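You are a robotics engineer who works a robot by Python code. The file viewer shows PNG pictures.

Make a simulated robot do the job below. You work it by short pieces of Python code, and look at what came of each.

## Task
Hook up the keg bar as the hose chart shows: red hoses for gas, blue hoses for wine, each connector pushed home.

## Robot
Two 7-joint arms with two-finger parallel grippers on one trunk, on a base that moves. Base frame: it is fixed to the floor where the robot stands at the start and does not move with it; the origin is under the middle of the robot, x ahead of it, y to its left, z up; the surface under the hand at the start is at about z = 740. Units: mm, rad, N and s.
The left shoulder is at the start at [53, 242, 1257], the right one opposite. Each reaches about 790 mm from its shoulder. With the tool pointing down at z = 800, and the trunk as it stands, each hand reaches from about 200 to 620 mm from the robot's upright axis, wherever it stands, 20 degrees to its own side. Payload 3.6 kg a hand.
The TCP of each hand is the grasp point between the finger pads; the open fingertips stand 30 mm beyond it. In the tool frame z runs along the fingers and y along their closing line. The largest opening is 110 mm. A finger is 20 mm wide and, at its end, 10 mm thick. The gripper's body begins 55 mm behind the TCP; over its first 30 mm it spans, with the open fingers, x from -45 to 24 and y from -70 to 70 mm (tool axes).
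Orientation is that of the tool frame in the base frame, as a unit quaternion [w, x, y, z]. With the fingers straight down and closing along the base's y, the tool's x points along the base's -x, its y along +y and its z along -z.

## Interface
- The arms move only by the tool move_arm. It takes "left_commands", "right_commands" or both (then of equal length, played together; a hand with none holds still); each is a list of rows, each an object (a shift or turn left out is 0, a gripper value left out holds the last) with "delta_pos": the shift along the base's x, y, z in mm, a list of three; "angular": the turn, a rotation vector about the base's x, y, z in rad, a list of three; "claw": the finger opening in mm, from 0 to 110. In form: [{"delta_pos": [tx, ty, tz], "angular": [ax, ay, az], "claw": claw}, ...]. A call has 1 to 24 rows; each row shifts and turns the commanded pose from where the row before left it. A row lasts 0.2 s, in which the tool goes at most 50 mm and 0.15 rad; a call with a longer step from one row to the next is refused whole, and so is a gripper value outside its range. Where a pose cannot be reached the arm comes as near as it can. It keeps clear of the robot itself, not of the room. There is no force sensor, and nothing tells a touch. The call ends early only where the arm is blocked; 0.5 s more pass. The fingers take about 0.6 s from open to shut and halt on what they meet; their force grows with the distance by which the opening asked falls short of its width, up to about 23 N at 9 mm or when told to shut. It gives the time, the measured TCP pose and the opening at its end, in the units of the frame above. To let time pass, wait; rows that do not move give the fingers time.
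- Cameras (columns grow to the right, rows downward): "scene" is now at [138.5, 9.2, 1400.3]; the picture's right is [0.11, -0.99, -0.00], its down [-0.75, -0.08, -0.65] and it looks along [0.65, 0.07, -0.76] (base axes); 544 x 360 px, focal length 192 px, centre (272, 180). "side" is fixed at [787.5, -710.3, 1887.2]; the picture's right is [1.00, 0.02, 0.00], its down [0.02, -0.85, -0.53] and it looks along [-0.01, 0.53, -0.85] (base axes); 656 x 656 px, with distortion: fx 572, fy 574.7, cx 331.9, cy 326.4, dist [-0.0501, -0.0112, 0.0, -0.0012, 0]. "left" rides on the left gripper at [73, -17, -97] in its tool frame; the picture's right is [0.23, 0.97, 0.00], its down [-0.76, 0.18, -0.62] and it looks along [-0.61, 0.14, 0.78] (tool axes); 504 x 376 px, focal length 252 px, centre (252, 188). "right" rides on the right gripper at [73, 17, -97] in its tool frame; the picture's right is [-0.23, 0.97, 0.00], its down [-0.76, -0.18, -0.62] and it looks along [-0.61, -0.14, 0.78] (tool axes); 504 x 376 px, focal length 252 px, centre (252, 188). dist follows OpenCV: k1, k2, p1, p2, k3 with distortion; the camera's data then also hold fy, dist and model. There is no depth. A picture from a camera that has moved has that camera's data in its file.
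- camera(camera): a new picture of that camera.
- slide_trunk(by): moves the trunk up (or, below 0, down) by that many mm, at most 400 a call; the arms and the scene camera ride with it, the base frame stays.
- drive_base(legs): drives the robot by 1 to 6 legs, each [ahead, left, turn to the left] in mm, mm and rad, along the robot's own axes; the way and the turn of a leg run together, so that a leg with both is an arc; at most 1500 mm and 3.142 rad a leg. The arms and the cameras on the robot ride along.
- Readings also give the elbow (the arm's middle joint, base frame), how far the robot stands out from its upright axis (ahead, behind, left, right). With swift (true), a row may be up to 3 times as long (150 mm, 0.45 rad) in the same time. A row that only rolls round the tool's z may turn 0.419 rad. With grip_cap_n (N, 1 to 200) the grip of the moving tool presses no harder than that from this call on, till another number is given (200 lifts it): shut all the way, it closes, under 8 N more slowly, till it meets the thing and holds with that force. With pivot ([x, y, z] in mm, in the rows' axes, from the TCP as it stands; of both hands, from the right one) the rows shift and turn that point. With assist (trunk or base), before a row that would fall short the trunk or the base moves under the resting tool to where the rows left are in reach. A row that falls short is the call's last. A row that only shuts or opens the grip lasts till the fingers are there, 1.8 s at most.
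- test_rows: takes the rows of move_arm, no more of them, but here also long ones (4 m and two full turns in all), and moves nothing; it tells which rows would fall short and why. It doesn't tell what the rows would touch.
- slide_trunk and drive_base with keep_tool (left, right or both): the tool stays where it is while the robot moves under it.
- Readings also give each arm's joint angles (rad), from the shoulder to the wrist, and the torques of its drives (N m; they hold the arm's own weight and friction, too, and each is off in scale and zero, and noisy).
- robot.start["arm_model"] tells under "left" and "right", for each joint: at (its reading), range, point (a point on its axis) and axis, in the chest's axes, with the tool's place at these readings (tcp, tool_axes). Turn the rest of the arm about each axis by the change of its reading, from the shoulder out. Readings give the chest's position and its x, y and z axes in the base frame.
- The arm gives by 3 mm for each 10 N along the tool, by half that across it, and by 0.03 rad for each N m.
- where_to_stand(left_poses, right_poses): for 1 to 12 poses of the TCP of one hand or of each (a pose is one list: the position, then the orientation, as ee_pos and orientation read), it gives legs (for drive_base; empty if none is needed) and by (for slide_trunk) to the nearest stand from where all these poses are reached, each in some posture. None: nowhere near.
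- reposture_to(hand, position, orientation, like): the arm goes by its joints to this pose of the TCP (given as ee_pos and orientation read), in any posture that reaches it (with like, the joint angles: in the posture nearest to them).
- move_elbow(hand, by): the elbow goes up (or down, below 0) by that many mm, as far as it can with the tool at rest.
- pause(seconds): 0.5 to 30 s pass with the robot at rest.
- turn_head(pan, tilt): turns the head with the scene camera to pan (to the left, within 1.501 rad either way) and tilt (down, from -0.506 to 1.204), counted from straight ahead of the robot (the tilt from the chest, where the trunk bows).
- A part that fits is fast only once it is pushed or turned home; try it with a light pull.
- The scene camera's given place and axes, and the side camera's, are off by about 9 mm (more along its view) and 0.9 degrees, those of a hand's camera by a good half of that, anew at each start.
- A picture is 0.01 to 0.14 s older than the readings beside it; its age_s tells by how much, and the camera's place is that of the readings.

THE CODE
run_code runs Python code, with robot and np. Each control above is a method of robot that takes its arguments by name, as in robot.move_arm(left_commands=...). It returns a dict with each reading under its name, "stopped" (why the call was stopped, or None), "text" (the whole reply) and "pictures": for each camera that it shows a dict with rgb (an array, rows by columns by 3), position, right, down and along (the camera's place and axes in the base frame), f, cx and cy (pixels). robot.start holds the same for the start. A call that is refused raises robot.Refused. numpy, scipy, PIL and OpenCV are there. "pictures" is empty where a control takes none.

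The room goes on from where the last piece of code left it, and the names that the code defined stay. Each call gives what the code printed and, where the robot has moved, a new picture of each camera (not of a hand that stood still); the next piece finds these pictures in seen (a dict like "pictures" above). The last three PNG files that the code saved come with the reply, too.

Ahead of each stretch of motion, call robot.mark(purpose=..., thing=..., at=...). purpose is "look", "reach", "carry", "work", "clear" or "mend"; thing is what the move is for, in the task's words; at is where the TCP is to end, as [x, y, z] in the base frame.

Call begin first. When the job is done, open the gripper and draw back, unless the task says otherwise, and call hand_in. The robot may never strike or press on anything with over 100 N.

Request:
begin()

```text
The code runs in /workdir/runs/start0.
time: 0.0
left_ee_pos: [432.0, 124.8, 1282.1]
left_orientation: [0.0, 0.0, 1.0, 0.001]
left_gripper_width: 110.1
left_joint angles: [2.304, 0.51, -1.744, 1.639, 2.838, -2.077, 1.817]
left_joint torques: [15.32, -1.55, 4.48, -3.51, 0.06, 0.14, 0.07]
left_elbow: [284.7, 372.4, 1422.8]
right_ee_pos: [474.8, -174.4, 1217.2]
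right_orientation: [0.0, 0.001, 1.0, 0.0]
right_gripper_width: 110.1
right_joint angles: [2.175, 0.616, -1.806, 1.644, -1.801, 1.972, -2.803]
right_joint torques: [13.71, 0.22, 5.14, -3.48, 0.21, -0.05, -0.37]
right_elbow: [292.8, -396.3, 1384.4]
trunk travel left (down, up): [-372.0, 392.0]
robot x, y, heading: [-1.3, 0.4, 0.001]
stands out: [528.0, 285.0, 437.0, 470.0]
chest position: [32.6, -0.8, 1258.7]
chest axes: [[0.9958, 0.0, -0.0915], [0.0, 1.0, 0.0], [0.0915, 0.0, 0.9958]]
head pan, tilt: [0.108, 0.859]
at 0 s; pictures: scene, right, left, side
```

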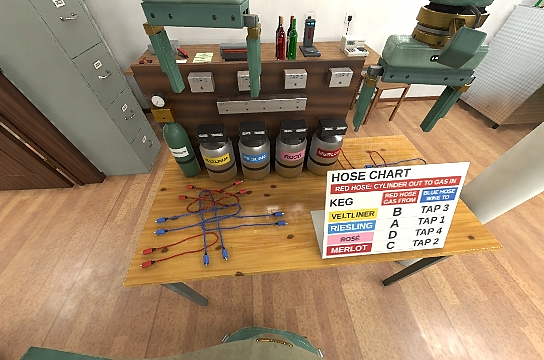

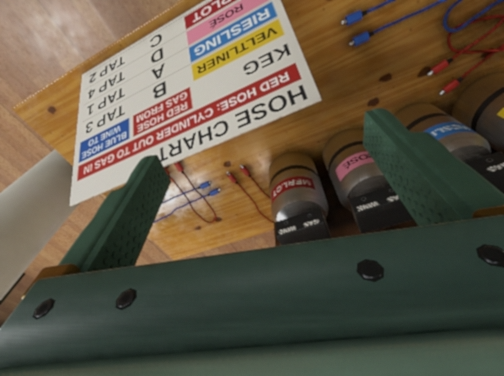

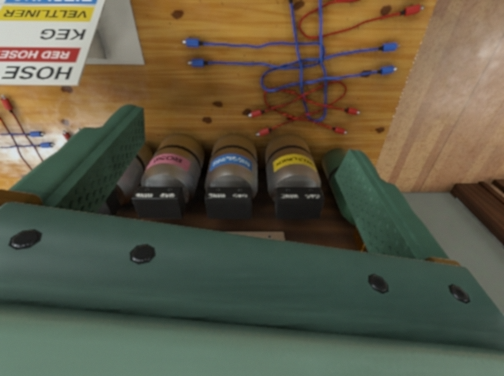

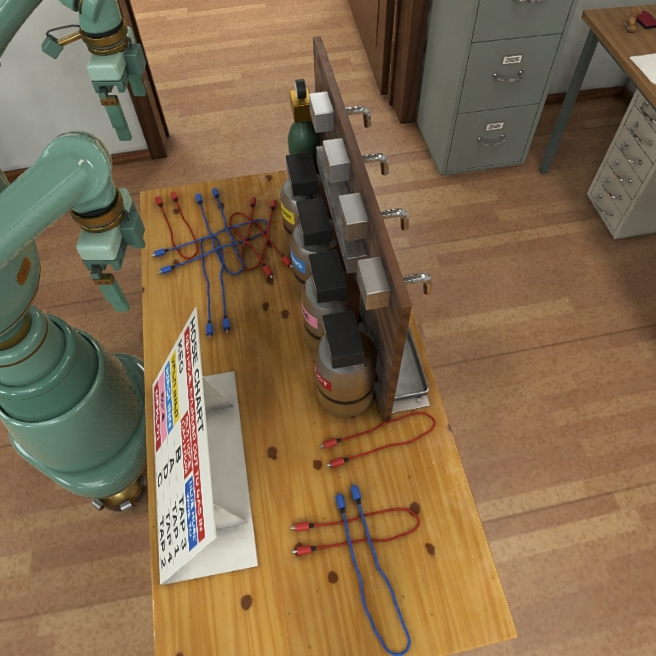

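```python
import numpy as np, cv2, json, os
from PIL import Image
S=robot.start
print(S.keys())
for k,v in S['pictures'].items():
    print(k,{a:(b if a!='rgb' else b.shape) for a,b in v.items()})
print(json.dumps(S['arm_model'],default=lambda o:np.asarray(o).tolist()))
def zoom(pic,box,s,name):
    im=Image.fromarray(pic['rgb'] if isinstance(pic,dict) else pic)
    im=im.crop(box).resize((int((box[2]-box[0])*s),int((box[3]-box[1])*s)),Image.BICUBIC)
    im.save(name)
zoom(S['pictures']['scene'],(120,30,400,200),5,'a.png')
zoom(S['pictures']['scene'],(120,160,330,290),6,'b.png')
zoom(S['pictures']['side'],(130,60,460,380),4,'c.png')
print(os.getcwd())
```

```text
dict_keys(['stopped', 'text', 'time', 'left_ee_pos', 'left_orientation', 'left_gripper_width', 'left_joint angles', 'left_joint torques', 'left_elbow', 'right_ee_pos', 'right_orientation', 'right_gripper_width', 'right_joint angles', 'right_joint torques', 'right_elbow', 'trunk travel left (down, up)', 'robot x, y, heading', 'stands out', 'chest position', 'chest axes', 'head pan, tilt', 'pictures', 'arm_model'])
scene {'position': array([ 138.5,    9.2, 1400.3]), 'right': array([ 1.081e-01, -9.941e-01, -1.000e-04]), 'down': array([-0.7529, -0.0818, -0.6531]), 'along': array([ 0.6492,  0.0706, -0.7573]), 'f': 191.8, 'cx': 272.0, 'cy': 180.0, 'age_s': 0.038, 'rgb': (360, 544, 3)}
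right {'position': array([ 399.9, -156.8, 1314.8]), 'right': array([ 2.265e-01,  9.740e-01, -5.000e-04]), 'down': array([ 0.7619, -0.1769,  0.6231]), 'along': array([ 0.6069, -0.1415, -0.7821]), 'f': 252.4, 'cx': 252.0, 'cy': 188.0, 'age_s': 0.044, 'rgb': (376, 504, 3)}
left {'position': array([ 360.8,  107.7, 1378.3]), 'right': array([-2.278e-01,  9.737e-01, -5.000e-04]), 'down': array([0.7616, 0.1785, 0.6229]), 'along': array([ 0.6066,  0.1415, -0.7823]), 'f': 252.4, 'cx': 252.0, 'cy': 188.0, 'age_s': 0.022, 'rgb': (376, 504, 3)}
side {'position': array([ 787.5, -710.3, 1887.2]), 'right': array([0.9998, 0.0181, 0.    ]), 'down': array([ 0.0153, -0.8458, -0.5332]), 'along': array([-0.0096,  0.5331, -0.846 ]), 'f': 572.0, 'cx': 331.9, 'cy': 326.4, 'fy': 574.7, 'dist': array([-0.0501, -0.0112,  0.    , -0.0012,  0.    ]), 'model': 'radial', 'age_s': 0.023, 'rgb': (656, 656, 3)}
{"left": {"at": [2.30331, 0.50981, -1.74341, 1.63852, 2.83878, -2.07729, 1.81776], "range": [[-1.15192, 2.96706], [-0.40143, 2.56563], [-2.56563, 2.56563], [0.03491, 2.51327], [-2.86234, 2.86234], [-2.86234, 2.86234], [-3.00197, 3.00197]], "point": [[19.3, 173.7, 0.2], [19.3, 241.7, 0.2], [80.1, 287.4, 54.9], [235.5, 368.9, 188.1], [294.7, 299.3, 219.7], [378.3, 124.8, 249.8], [383.4, 124.8, 195.1]], "axis": [[0.0, -1.0, 0.0], [-0.6691, 0.0, 0.7432], [-0.6487, -0.488, -0.584], [0.5969, 0.1499, -0.7882], [-0.4271, 0.891, -0.154], [-0.8824, 0.2111, 0.4206], [-0.0921, 0.0005, 0.9957]], "slides": [false, false, false, false, false, false, false], "tcp": [395.8, 124.7, 60.6], "tool_axes": [[-0.9958, -0.001, -0.0921], [-0.001, 1.0, -0.0006], [0.0921, -0.0005, -0.9957]]}, "right": {"at": [2.17538, 0.61662, -1.80729, 1.64323, -1.80066, 1.97257, -2.80352], "range": [[-1.15192, 2.96706], [-0.40143, 2.56563],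 [-2.56563, 2.56563], [0.03491, 2.51327], [-2.86234, 2.86234], [-2.86234, 2.86234], [-3.00197, 3.00197]], "point": [[19.3, -173.7, 0.2], [19.3, -241.7, 0.2], [82.1, -295.8, 43.7], [246.1, -399.0, 148.7], [317.1, -337.4, 171.1], [423.9, -174.2, 189.3], [429.0, -174.2, 134.6]], "axis": [[0.0, -1.0, 0.0], [0.5688, 0.0, -0.8225], [0.671, -0.5783, 0.4641], [-0.4416, 0.1911, 0.8766], [0.5455, 0.8329, 0.0932], [-0.2406, 0.8168, -0.5244], [0.0914, -0.0001, -0.9958]], "slides": [false, false, false, false, false, false, false], "tcp": [441.3, -174.3, 0.1], "tool_axes": [[-0.9958, -0.0005, -0.0914], [-0.0005, 1.0, -0.0001], [0.0914, -0.0001, -0.9958]]}}
/workdir/runs/start0
at 0 s; pictures: a.png, b.png, c.png
```

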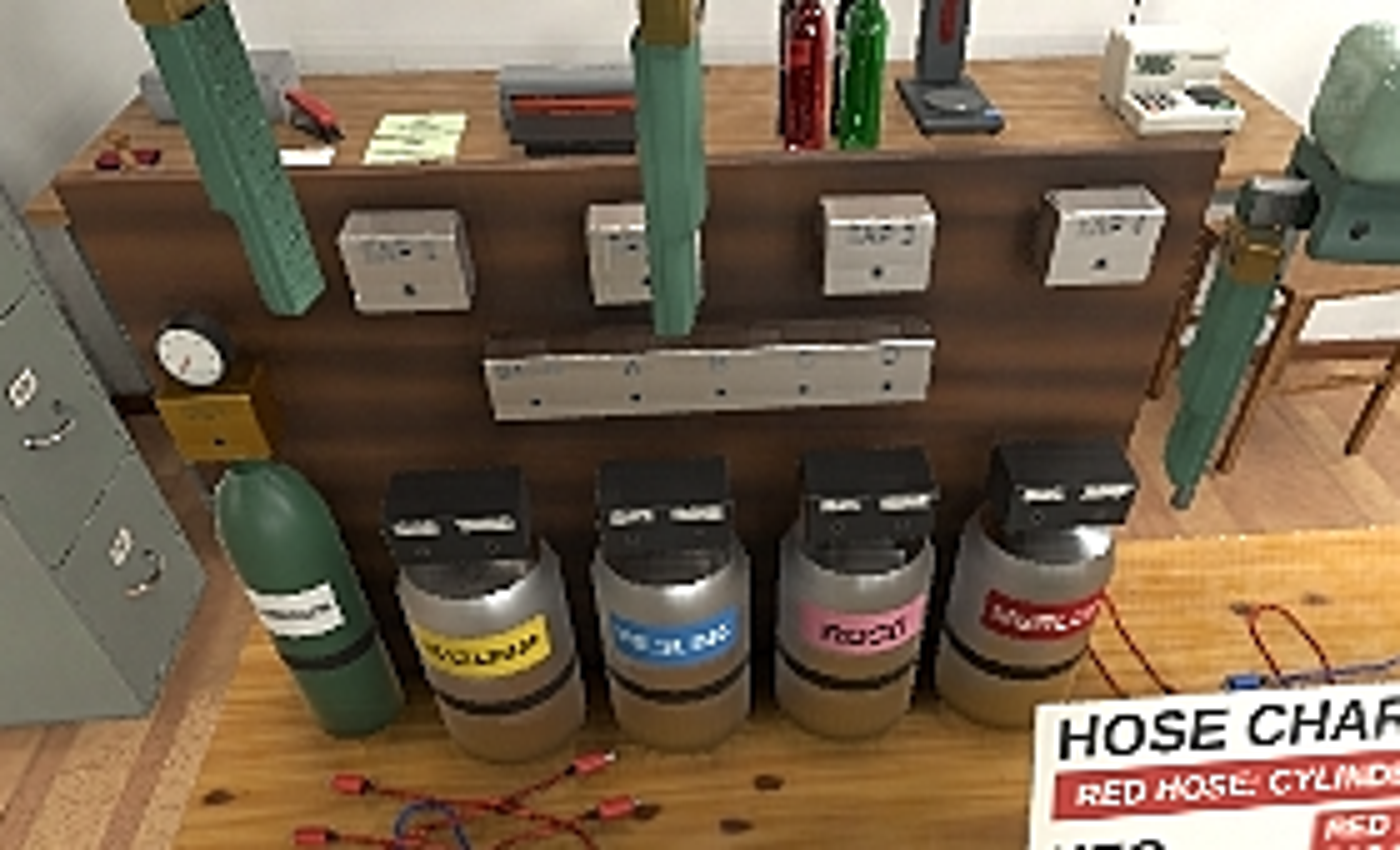

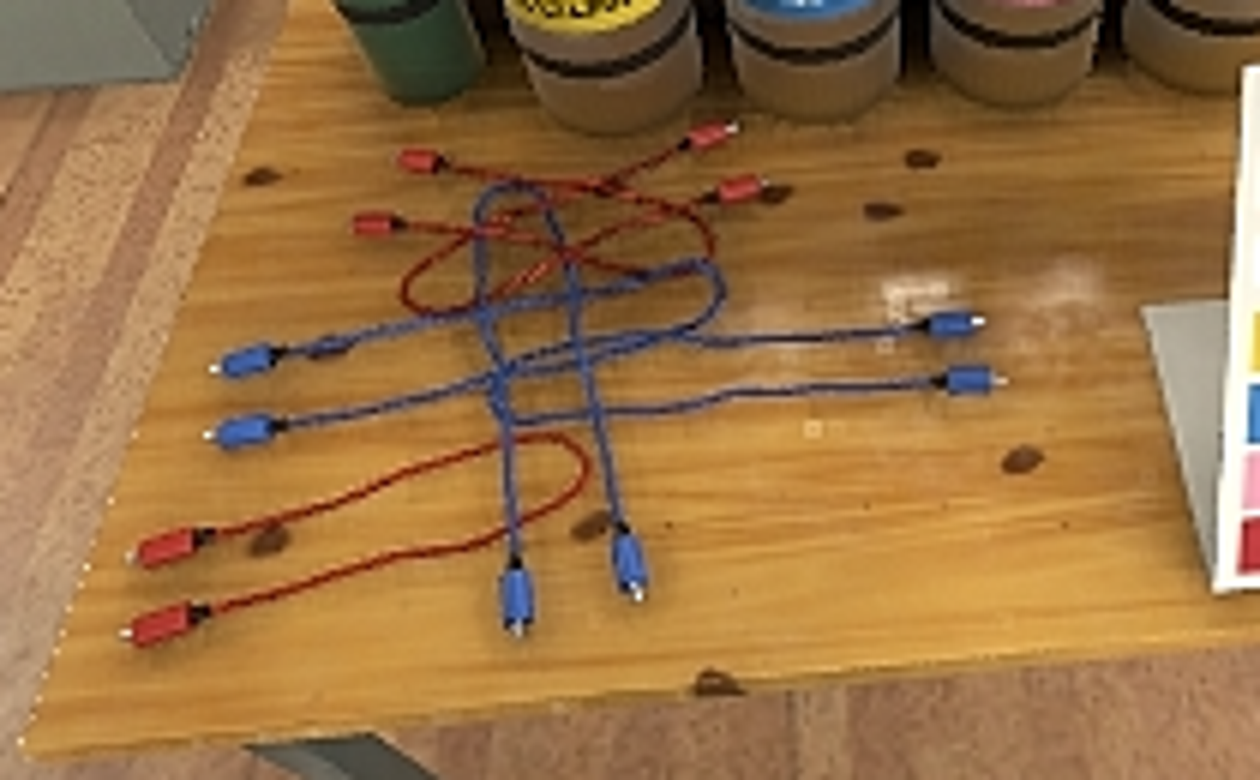

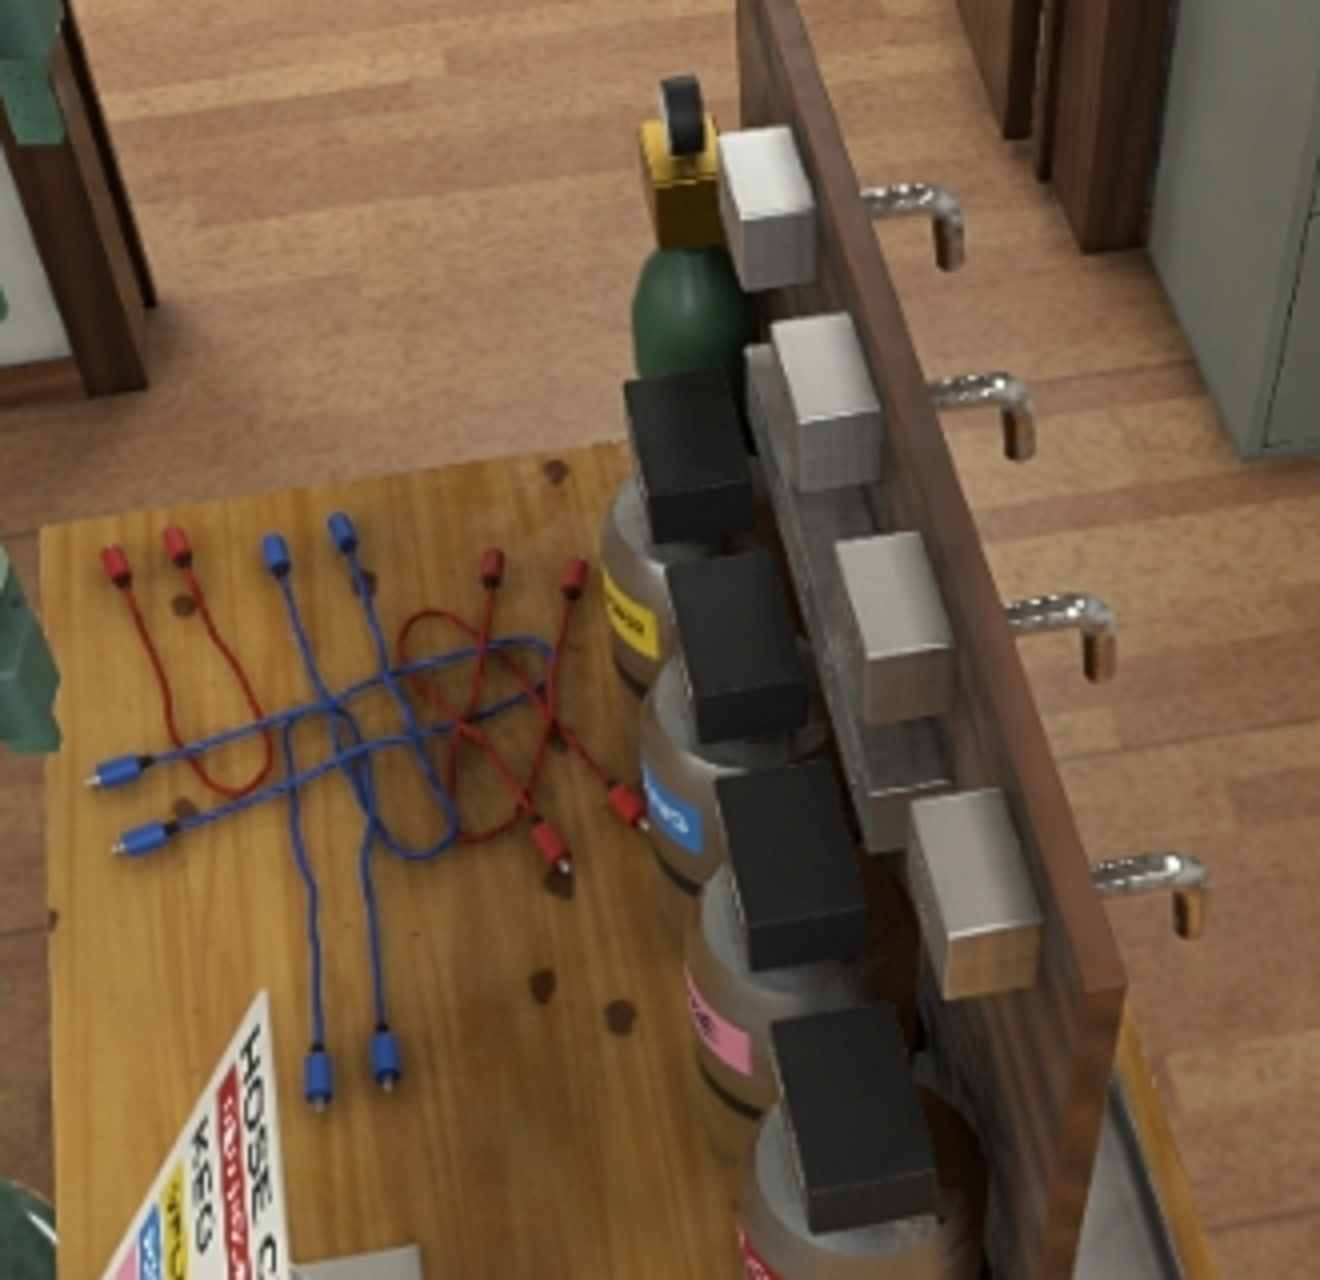

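```python
zoom(S['pictures']['scene'],(300,130,510,270),6,'a.png')
zoom(S['pictures']['side'],(130,360,530,656),3.5,'b.png')
zoom(S['pictures']['left'],(130,0,450,240),4,'c.png')
```

```text
at 0 s; pictures: a.png, b.png, c.png
```

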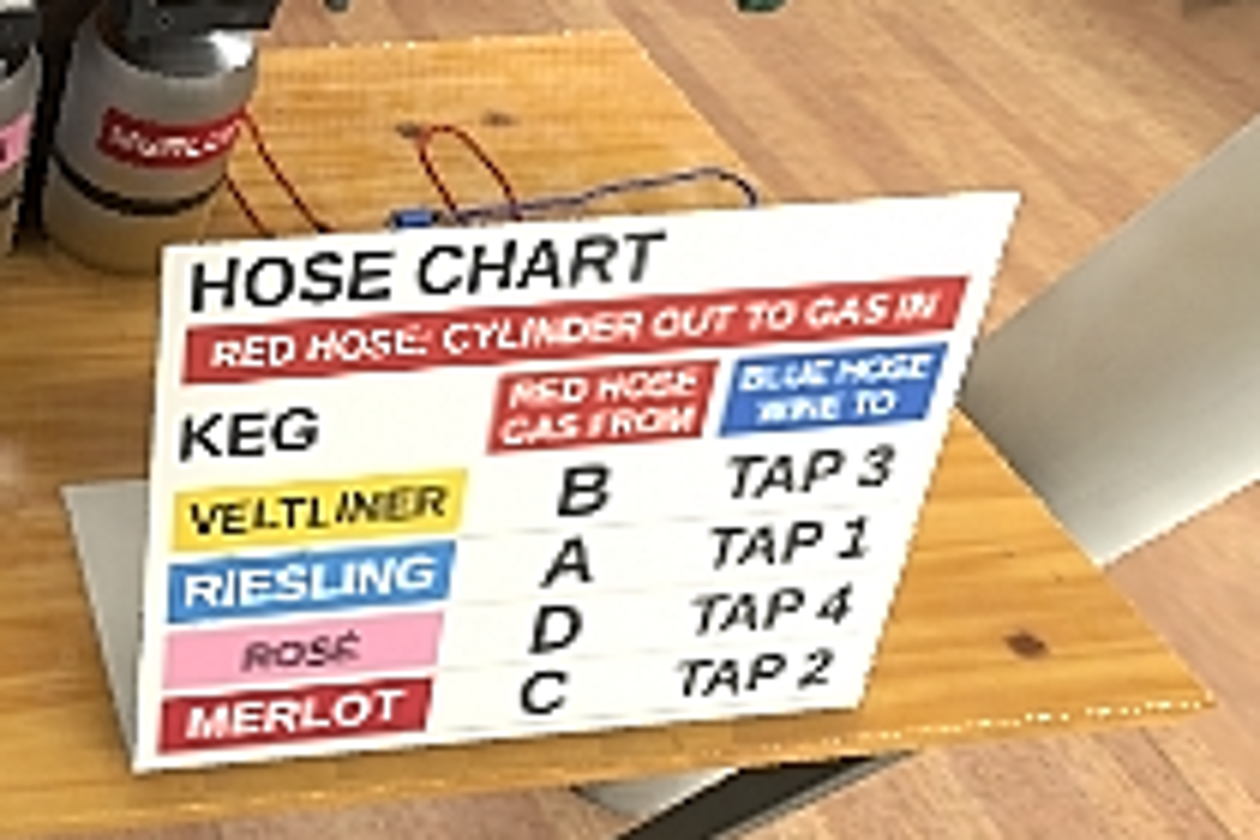

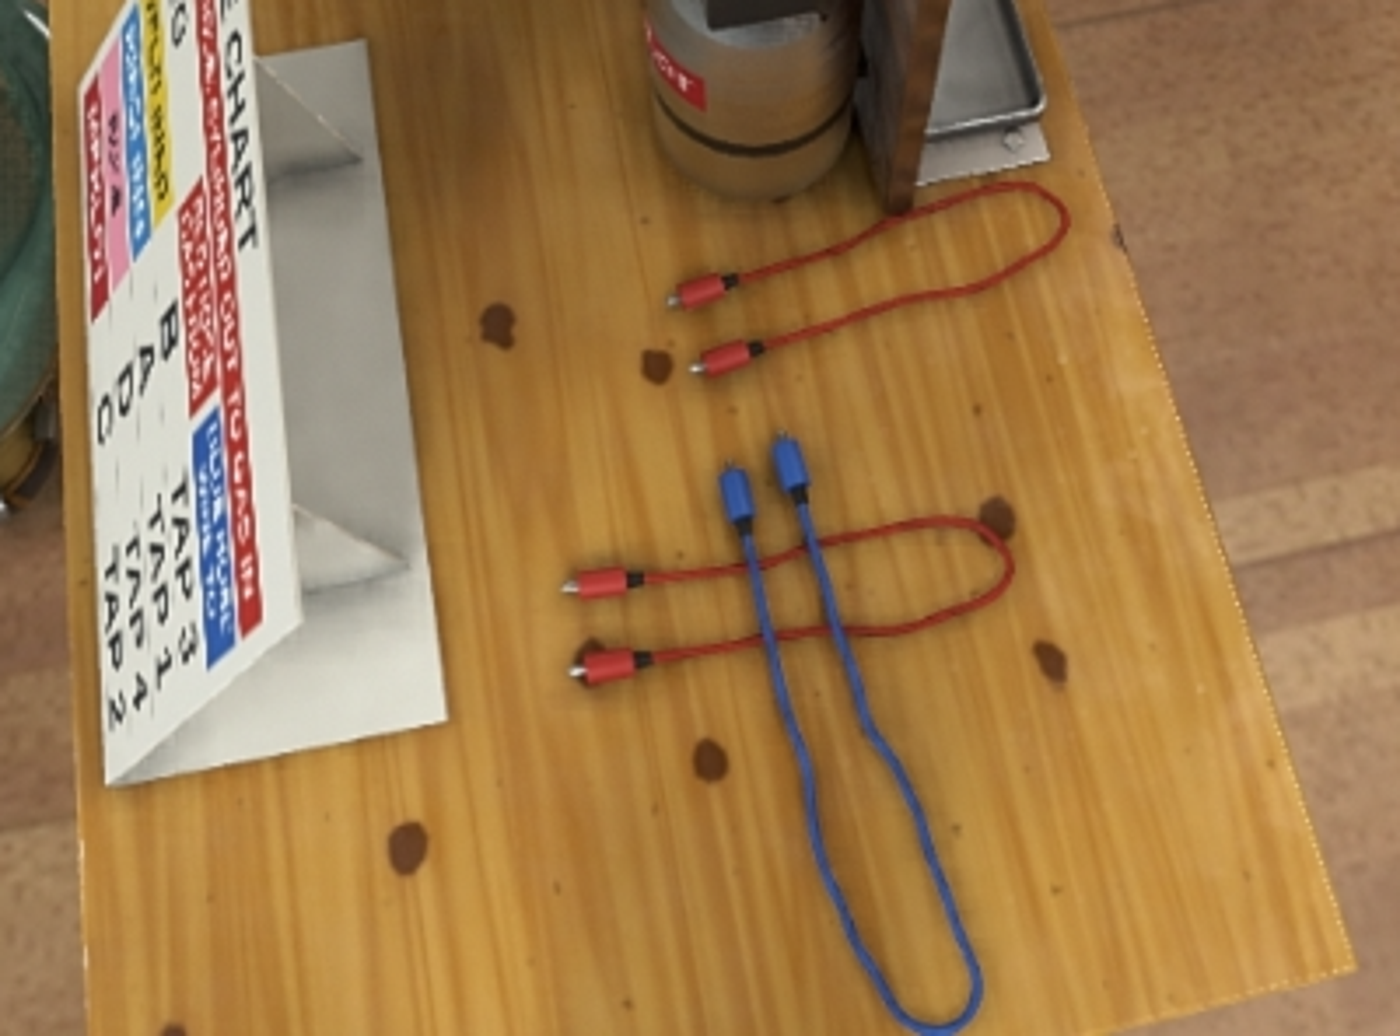

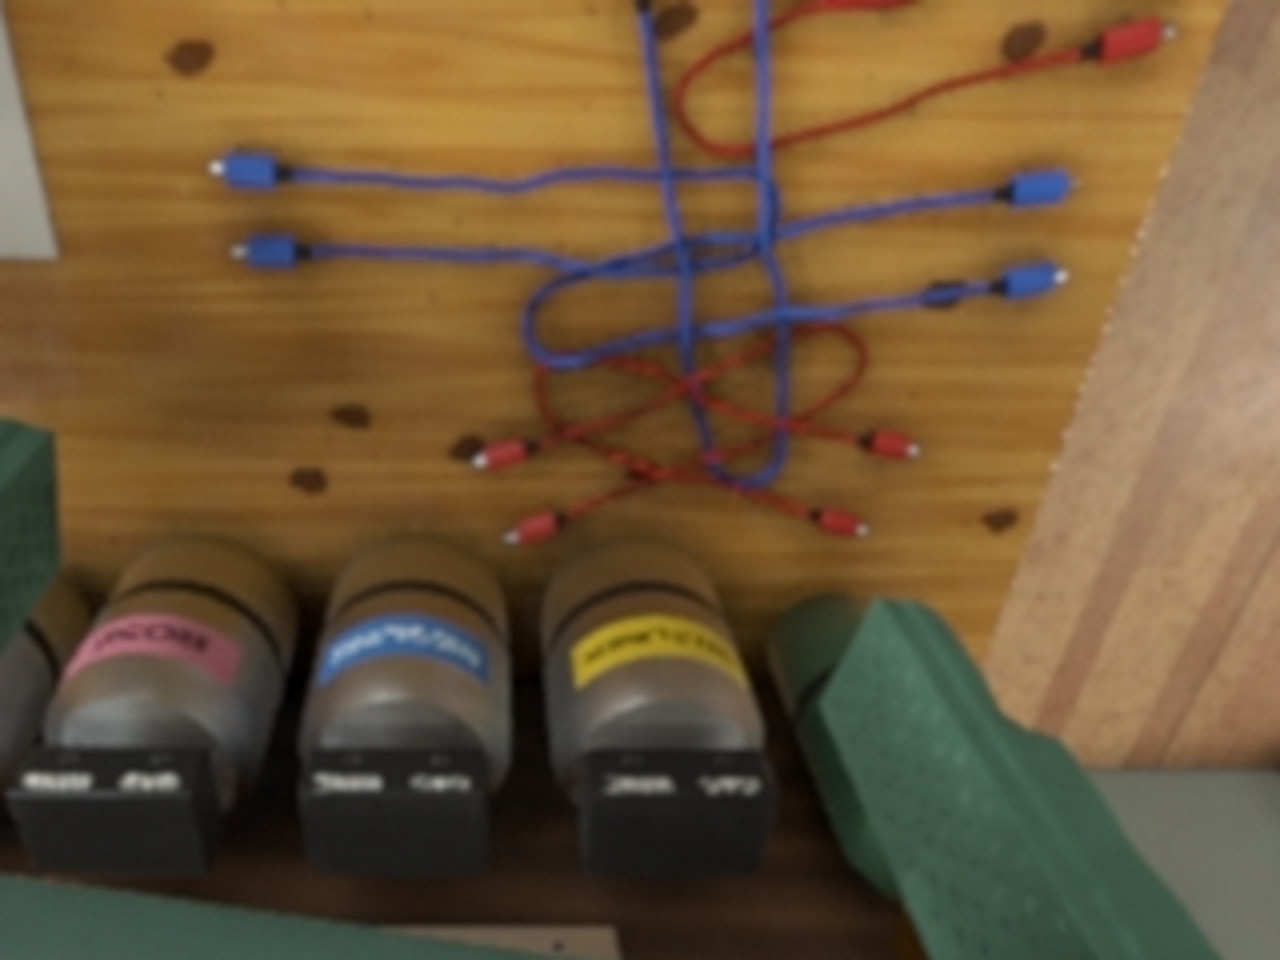

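```python
from scipy.spatial.transform import Rotation as Rot
from scipy.optimize import least_squares
from PIL import ImageDraw
np.set_printoptions(precision=2,suppress=True,linewidth=160)
def camR(c):
    R=np.array([c['right'],c['down'],c['along']],float).T
    u,_,vt=np.linalg.svd(R); return u@vt
def proj(c,P):
    P=np.atleast_2d(np.asarray(P,float)); q=(P-c['position'])@camR(c)
    x=q[:,0]/q[:,2]; y=q[:,1]/q[:,2]
    if 'dist' in c:
        k1,k2,p1,p2,k3=c['dist']; r2=x*x+y*y; g=1+k1*r2+k2*r2**2+k3*r2**3
        x,y=x*g+2*p1*x*y+p2*(r2+2*x*x), y*g+p1*(r2+2*y*y)+2*p2*x*y
    return np.c_[c['cx']+c['f']*x,c['cy']+c.get('fy',c['f'])*y]
def ray(c,uv):
    x=(uv[0]-c['cx'])/c['f']; y=(uv[1]-c['cy'])/c.get('fy',c['f'])
    if 'dist' in c:
        x,y=cv2.undistortPoints(np.array([[[x,y]]],float),np.eye(3),np.array(c['dist'],float))[0,0]
    d=camR(c)@np.array([x,y,1.]); return d/np.linalg.norm(d)
def onplane(c,uv,n,d):
    r=ray(c,uv); n=np.asarray(n,float); t=(d-n@c['position'])/(n@r); return c['position']+t*r
def onz(c,uv,z): return onplane(c,uv,[0,0,1],z)
def tri(obs):
    A=np.zeros((3,3));b=np.zeros(3)
    for c,uv in obs:
        r=ray(c,uv);M=np.eye(3)-np.outer(r,r);A+=M;b+=M@c['position']
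    P=np.linalg.solve(A,b)
    return P,[np.round(proj(c,P)[0]-uv,1) for c,uv in obs]
def gz(pic,box,s,name,step=10,pts=None,gain=1.0,gamma=1.0,lines=None):
    a=pic['rgb'] if isinstance(pic,dict) else pic
    a=(np.clip((a/255.*gain),0,1)**gamma*255).astype(np.uint8)
    box=[int(round(b)) for b in box]
    im=Image.fromarray(a).crop(box).resize((int((box[2]-box[0])*s),int((box[3]-box[1])*s)),Image.BICUBIC)
    d=ImageDraw.Draw(im)
    if step:
        for u in range(-(-box[0]//step)*step,box[2],step):
            X=(u-box[0])*s; d.line([(X,0),(X,8)],fill=(255,255,0)); d.text((X+2,8),str(u),fill=(255,255,0))
        for v in range(-(-box[1]//step)*step,box[3],step):
            Y=(v-box[1])*s; d.line([(0,Y),(8,Y)],fill=(255,255,0)); d.text((10,Y-5),str(v),fill=(255,255,0))
    if pts is not None:
        for p in pts:
            X=(p[0]-box[0])*s;Y=(p[1]-box[1])*s
            d.line([(X-5,Y),(X+5,Y)],fill=(0,255,0)); d.line([(X,Y-5),(X,Y+5)],fill=(0,255,0))
    if lines is not None:
        for L in lines:
            d.line([((p[0]-box[0])*s,(p[1]-box[1])*s) for p in L],fill=(0,255,0))
    if name: im.save(name)
    return im
P0=S['pictures']; sc,sd,lc,rc=P0['scene'],P0['side'],P0['left'],P0['right']
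fa=lambda X,Y:(120+X/5,30+Y/5); fb=lambda X,Y:(120+X/6,160+Y/6); fc=lambda X,Y:(130+X/4,60+Y/4); fl=lambda X,Y:(130+X/4,Y/4)
pts={'R1a':[(sc,fb(164,547)),(sd,fc(177,543)),(lc,fl(1131,38))],
'R1b':[(sc,fb(161,623)),(sd,fc(115,562))],
'B1a':[(sc,fb(246,361)),(sd,fc(342,531)),(lc,fl(1029,281))],
'B1b':[(sc,fb(244,431)),(sd,fc(275,552)),(lc,fl(1040,188))],
'B2a':[(sc,fb(517,596)),(sd,fc(118,771))],
'B2b':[(sc,fb(629,559)),(sd,fc(143,839))],
'B3a':[(sc,fb(949,324)),(sd,fc(385,1054)),(lc,fl(271,252))],
'B3b':[(sc,fb(969,380)),(sd,fc(318,1075)),(lc,fl(251,171))],
'R2a':[(sc,fb(418,161)),(sd,fc(574,577)),(lc,fl(841,522))],
'R2b':[(sc,fb(373,224)),(sd,fc(493,566)),(lc,fl(891,446))],
'R3a':[(sc,fb(708,135)),(sd,fc(627,803)),(lc,fl(536,527))],
'R3b':[(sc,fb(739,188)),(sd,fc(549,843)),(lc,fl(505,455))],
'tap1 tfl':[(sc,fa(340,234)),(sd,fc(719,136))],
'tap1 tfr':[(sc,fa(463,230)),(sd,fc(740,219))],
'tap1 tbr':[(sc,fa(460,209)),(sd,fc(813,209))],
'tap3 tfl':[(sc,fa(826,218)),(sd,fc(836,543))],
'tap3 tfr':[(sc,fa(936,213)),(sd,fc(868,657))],
'tap4 tfl':[(sc,fa(1059,209)),(sd,fc(912,802))],
'tap4 tfr':[(sc,fa(1167,205)),(sd,fc(952,937))],
'tap4 bfr':[(sc,fa(1148,280)),(sd,fc(947,997))],
'man tfl':[(sc,fa(485,361)),(sd,fc(747,347))],
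'man tfr':[(sc,fa(935,341)),(sd,fc(872,794))],
'man bfr':[(sc,fa(926,398)),(sd,fc(870,852))],
'k1 tfl':[(sc,fa(385,514)),(sd,fc(624,384)),(lc,fl(778,792))],
'k1 tfr':[(sc,fa(526,508)),(sd,fc(648,494)),(lc,fl(590,792))],
'k2 tfl':[(sc,fa(598,504)),(sd,fc(666,567)),(lc,fl(491,791))],
'k2 tfr':[(sc,fa(733,498)),(sd,fc(695,695)),(lc,fl(302,791))],
'k3 tfl':[(sc,fa(807,493)),(sd,fc(716,778)),(lc,fl(201,791))],
'k3 tfr':[(sc,fa(938,488)),(sd,fc(749,927)),(lc,fl(12,790))],
'k4 tfl':[(sc,fa(1010,484)),(sd,fc(771,1019))],
'k4 tfr':[(sc,fa(1138,478)),(sd,fc(809,1190))],
'panel tr':[(sc,fa(1224,152)),(sd,fc(1086,992))],
'reg tfl':[(sc,fa(156,399)),(sd,fc(640,124))],
'tab fl':[(sc,fb(18,750)),(sd,fc(42,527))],
'chart tl':[(sc,(300+163/6,130+247/6)),(sd,fc(263,990)),(rc,(321,100))],
'chart tr':[(sc,(300+1021/6,130+192/6)),(sd,(130+301/3.5,360+621/3.5)),(rc,(70,206))],
'chart br':[(sc,(300+858/6,130+707/6)),(sd,(130+106/3.5,360+785/3.5)),(rc,(82,73))],
'tab br':[(sc,(300+632/6,130+33/6)),(sd,(130+1356/3.5,360+969/3.5))],
}
for k,o in pts.items(): print(k,*tri(o))
gz(P0['side'],(0,0,200,330),4,'a.png')
gz(P0['scene'],(130,0,500,140),4,'b.png')
gz(P0['right'],(120,130,420,260),4,'c.png')
```

```text
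R1a [326.67 440.62 746.84] [array([3.7, 2.8]), array([-0.5, -3.8]), array([0.4, 3.9])]
R1b [290.02 426.97 742.94] [array([2.9, 2.3]), array([ 1.5, -4. ])]
B1a [441.97 451.73 748.33] [array([2.9, 2.6]), array([-0.1, -3.7]), array([0.1, 2.7])]
B1b [397.71 431.46 747.42] [array([2.8, 2.6]), array([-0.2, -3.6]), array([0., 3.])]
B2a [325.98 243.36 737.18] [array([2.2, 2.3]), array([ 2.1, -3.5])]
B2b [352.67 187.14 737.48] [array([2.1, 2.3]), array([ 2.2, -3.4])]
B3a [524.67  19.94 742.98] [array([1.8, 1.2]), array([ 0.8, -2. ]), array([1.3, 1.1])]
B3b [486.38   4.64 742.14] [array([1.7, 1.3]), array([ 0.7, -1.8]), array([1.2, 1.3])]
R2a [607.81 409.85 747.93] [array([1.7, 2.4]), array([ 0.2, -3.6]), array([-0.6,  2.1])]
R2b [551.17 418.29 748.62] [array([2. , 2.4]), array([ 0.1, -3.5]), array([-0.3,  2.3])]
R3a [657.08 210.33 747.86] [array([1.3, 1.9]), array([ 0.5, -2.7]), array([0. , 1.6])]
R3b [610.97 177.21 749.16] [array([1.4, 1.8]), array([ 0.8, -2.9]), array([0. , 1.3])]
tap1 tfl [ 723.42  323.64 1157.38] [array([2.4, 2.6]), array([ 0. , -4.5])]
tap1 tfr [ 737.1   252.27 1158.84] [array([1.8, 2.1]), array([ 0.2, -3.7])]
tap1 tbr [ 773.25  265.55 1156.43] [array([1.9, 2.3]), array([ 0.2, -4.2])]
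tap3 tfl [ 788.51   33.05 1155.65] [array([1.5, 2. ]), array([ 1. , -4.1])]
tap3 tfr [ 803.19  -35.92 1156.56] [array([1.3, 1.8]), array([ 1.2, -3.8])]
tap4 tfl [ 821.71 -114.83 1155.95] [array([1.2, 1.6]), array([ 1.3, -3.6])]
tap4 tfr [ 836.68 -184.38 1156.87] [array([1. , 1.2]), array([ 1.3, -2.8])]
tap4 bfr [ 836.2  -184.49 1111.22] [array([0.5, 0.6]), array([ 0.7, -1.4])]
man tfl [ 739.06  257.73 1074.11] [array([1.6, 1.8]), array([ 0.5, -3.6])]
man tfr [ 806.66  -45.73 1073.41] [array([0.9, 1.1]), array([ 1. , -2.6])]
man bfr [ 806.94  -45.26 1029.93] [array([0.9, 1.1]), array([ 1. , -2.5])]
k1 tfl [662.25 326.15 990.85] [array([1.3, 3.6]), array([-0.4, -4.2]), array([-2.1,  3.3])]
k1 tfr [682.14 232.4  991.79] [array([0.7, 2.9]), array([-0.1, -3.1]), array([-1.8,  2.9])]
k2 tfl [695.5  183.27 988.16] [array([0.9, 3.2]), array([ 0.4, -4. ]), array([-1.9,  2.6])]
k2 tfr [715.92  89.35 988.57] [array([0.6, 2.6]), array([ 0.6, -3.2]), array([-1.6,  2.2])]
k3 tfl [729.76  37.31 986.29] [array([0.5, 2.8]), array([ 1.1, -3.7]), array([-2.1,  2. ])]
k3 tfr [749.76 -57.1  986.35] [array([0.3, 2.3]), array([ 1.3, -3. ]), array([-2. ,  1.5])]
k4 tfl [ 762.37 -112.74  989.86] [array([1.2, 1.2]), array([ 1.5, -2.9])]
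k4 tfr [ 781.38 -206.53  990.76] [array([0.9, 0.8]), array([ 1.3, -2.1])]
panel tr [ 885.15 -222.94 1174.7 ] [array([0.7, 0.8]), array([ 1. , -2.1])]
reg tfl [ 669.59  454.46 1071.62] [array([2.6, 2.2]), array([-0.1, -4.2])]
tab fl [225.21 474.81 729.64] [array([3.3, 2.5]), array([ 1.5, -4.2])]
chart tl [ 524.23 -106.02 1003.01] [array([0. , 1.2]), array([ 1.9, -4.5]), array([-6.1,  0.2])]
chart tr [ 611.52 -526.63 1002.18] [array([-2. ,  0.4]), array([ 0.4, -0.3]), array([-3.3,  0.9])]
chart br [ 460.79 -557.78  729.21] [array([-1.5,  0.7]), array([-0.1, -0.8]), array([-2.2,  1.7])]
tab br [1117.4 -641.6  743. ] [array([-0.5, -0.4]), array([-1.2,  1.6])]
at 0 s; pictures: a.png, b.png, c.png
```

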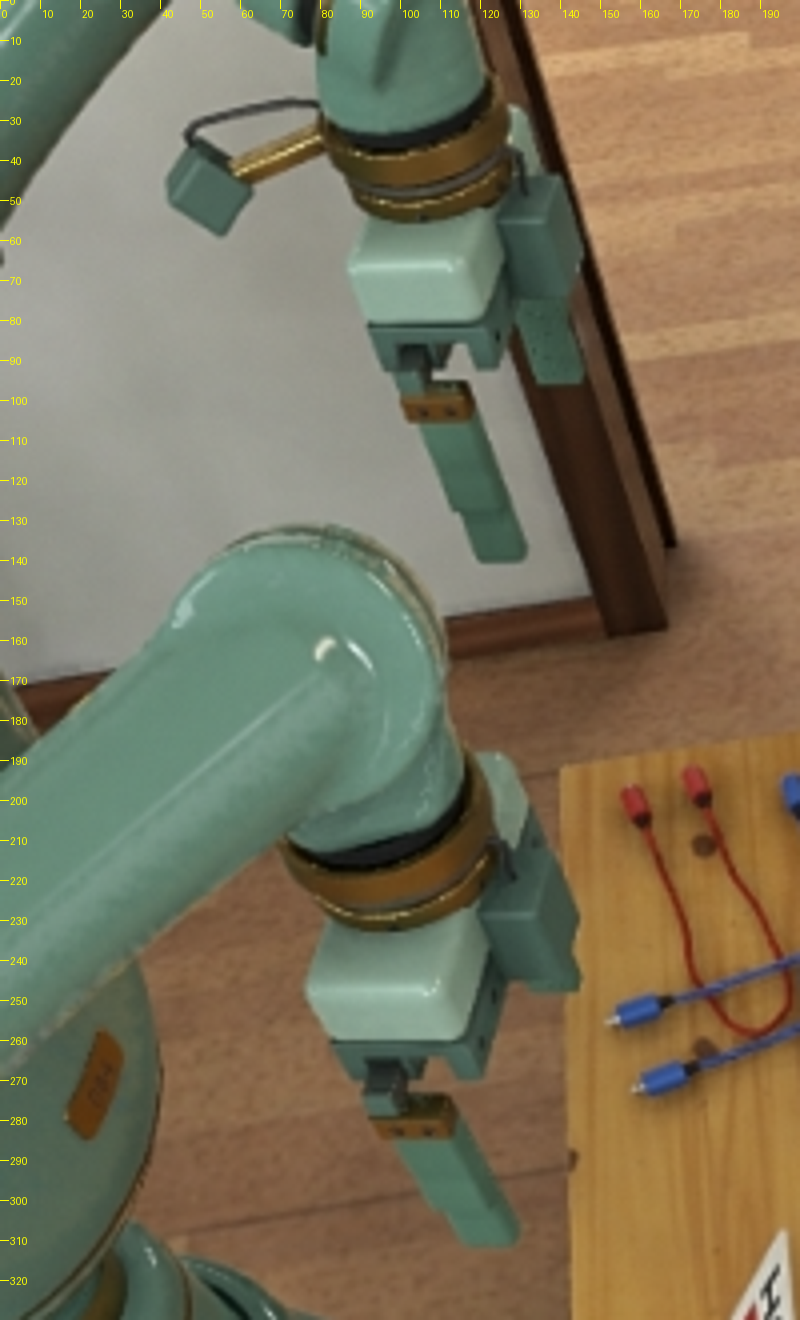

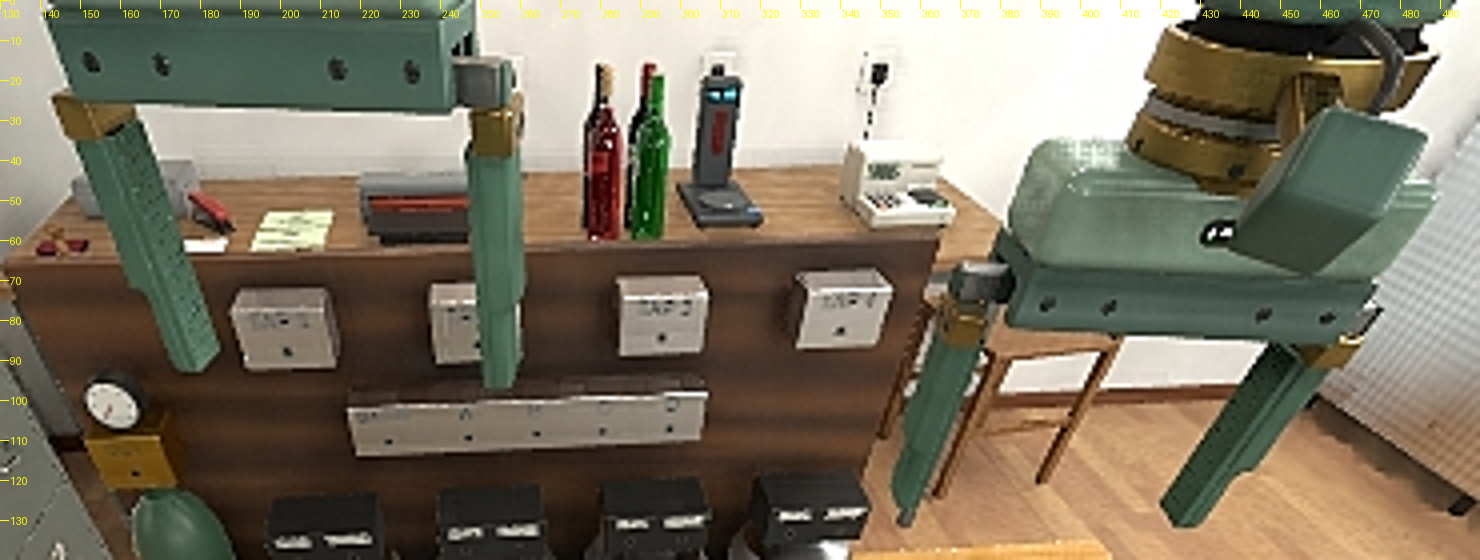

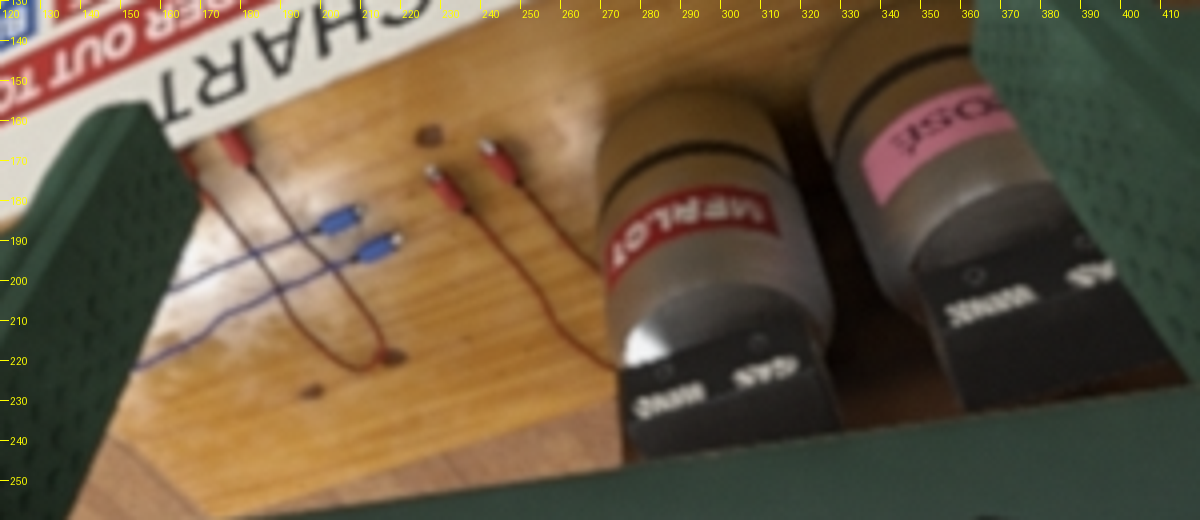

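```python
def lz(pic,box,s,name,**k):
    a=pic['rgb']; im=Image.fromarray(a).crop(box).resize((int((box[2]-box[0])*s),int((box[3]-box[1])*s)),Image.LANCZOS); im.save(name)
lz(sd,(165,200,290,285),11,'a.png')
lz(lc,(250,0,360,130),10,'b.png')
lz(sc,(175,180,255,250),15,'c.png')
```

```text
at 0 s; pictures: a.png, b.png, c.png
```

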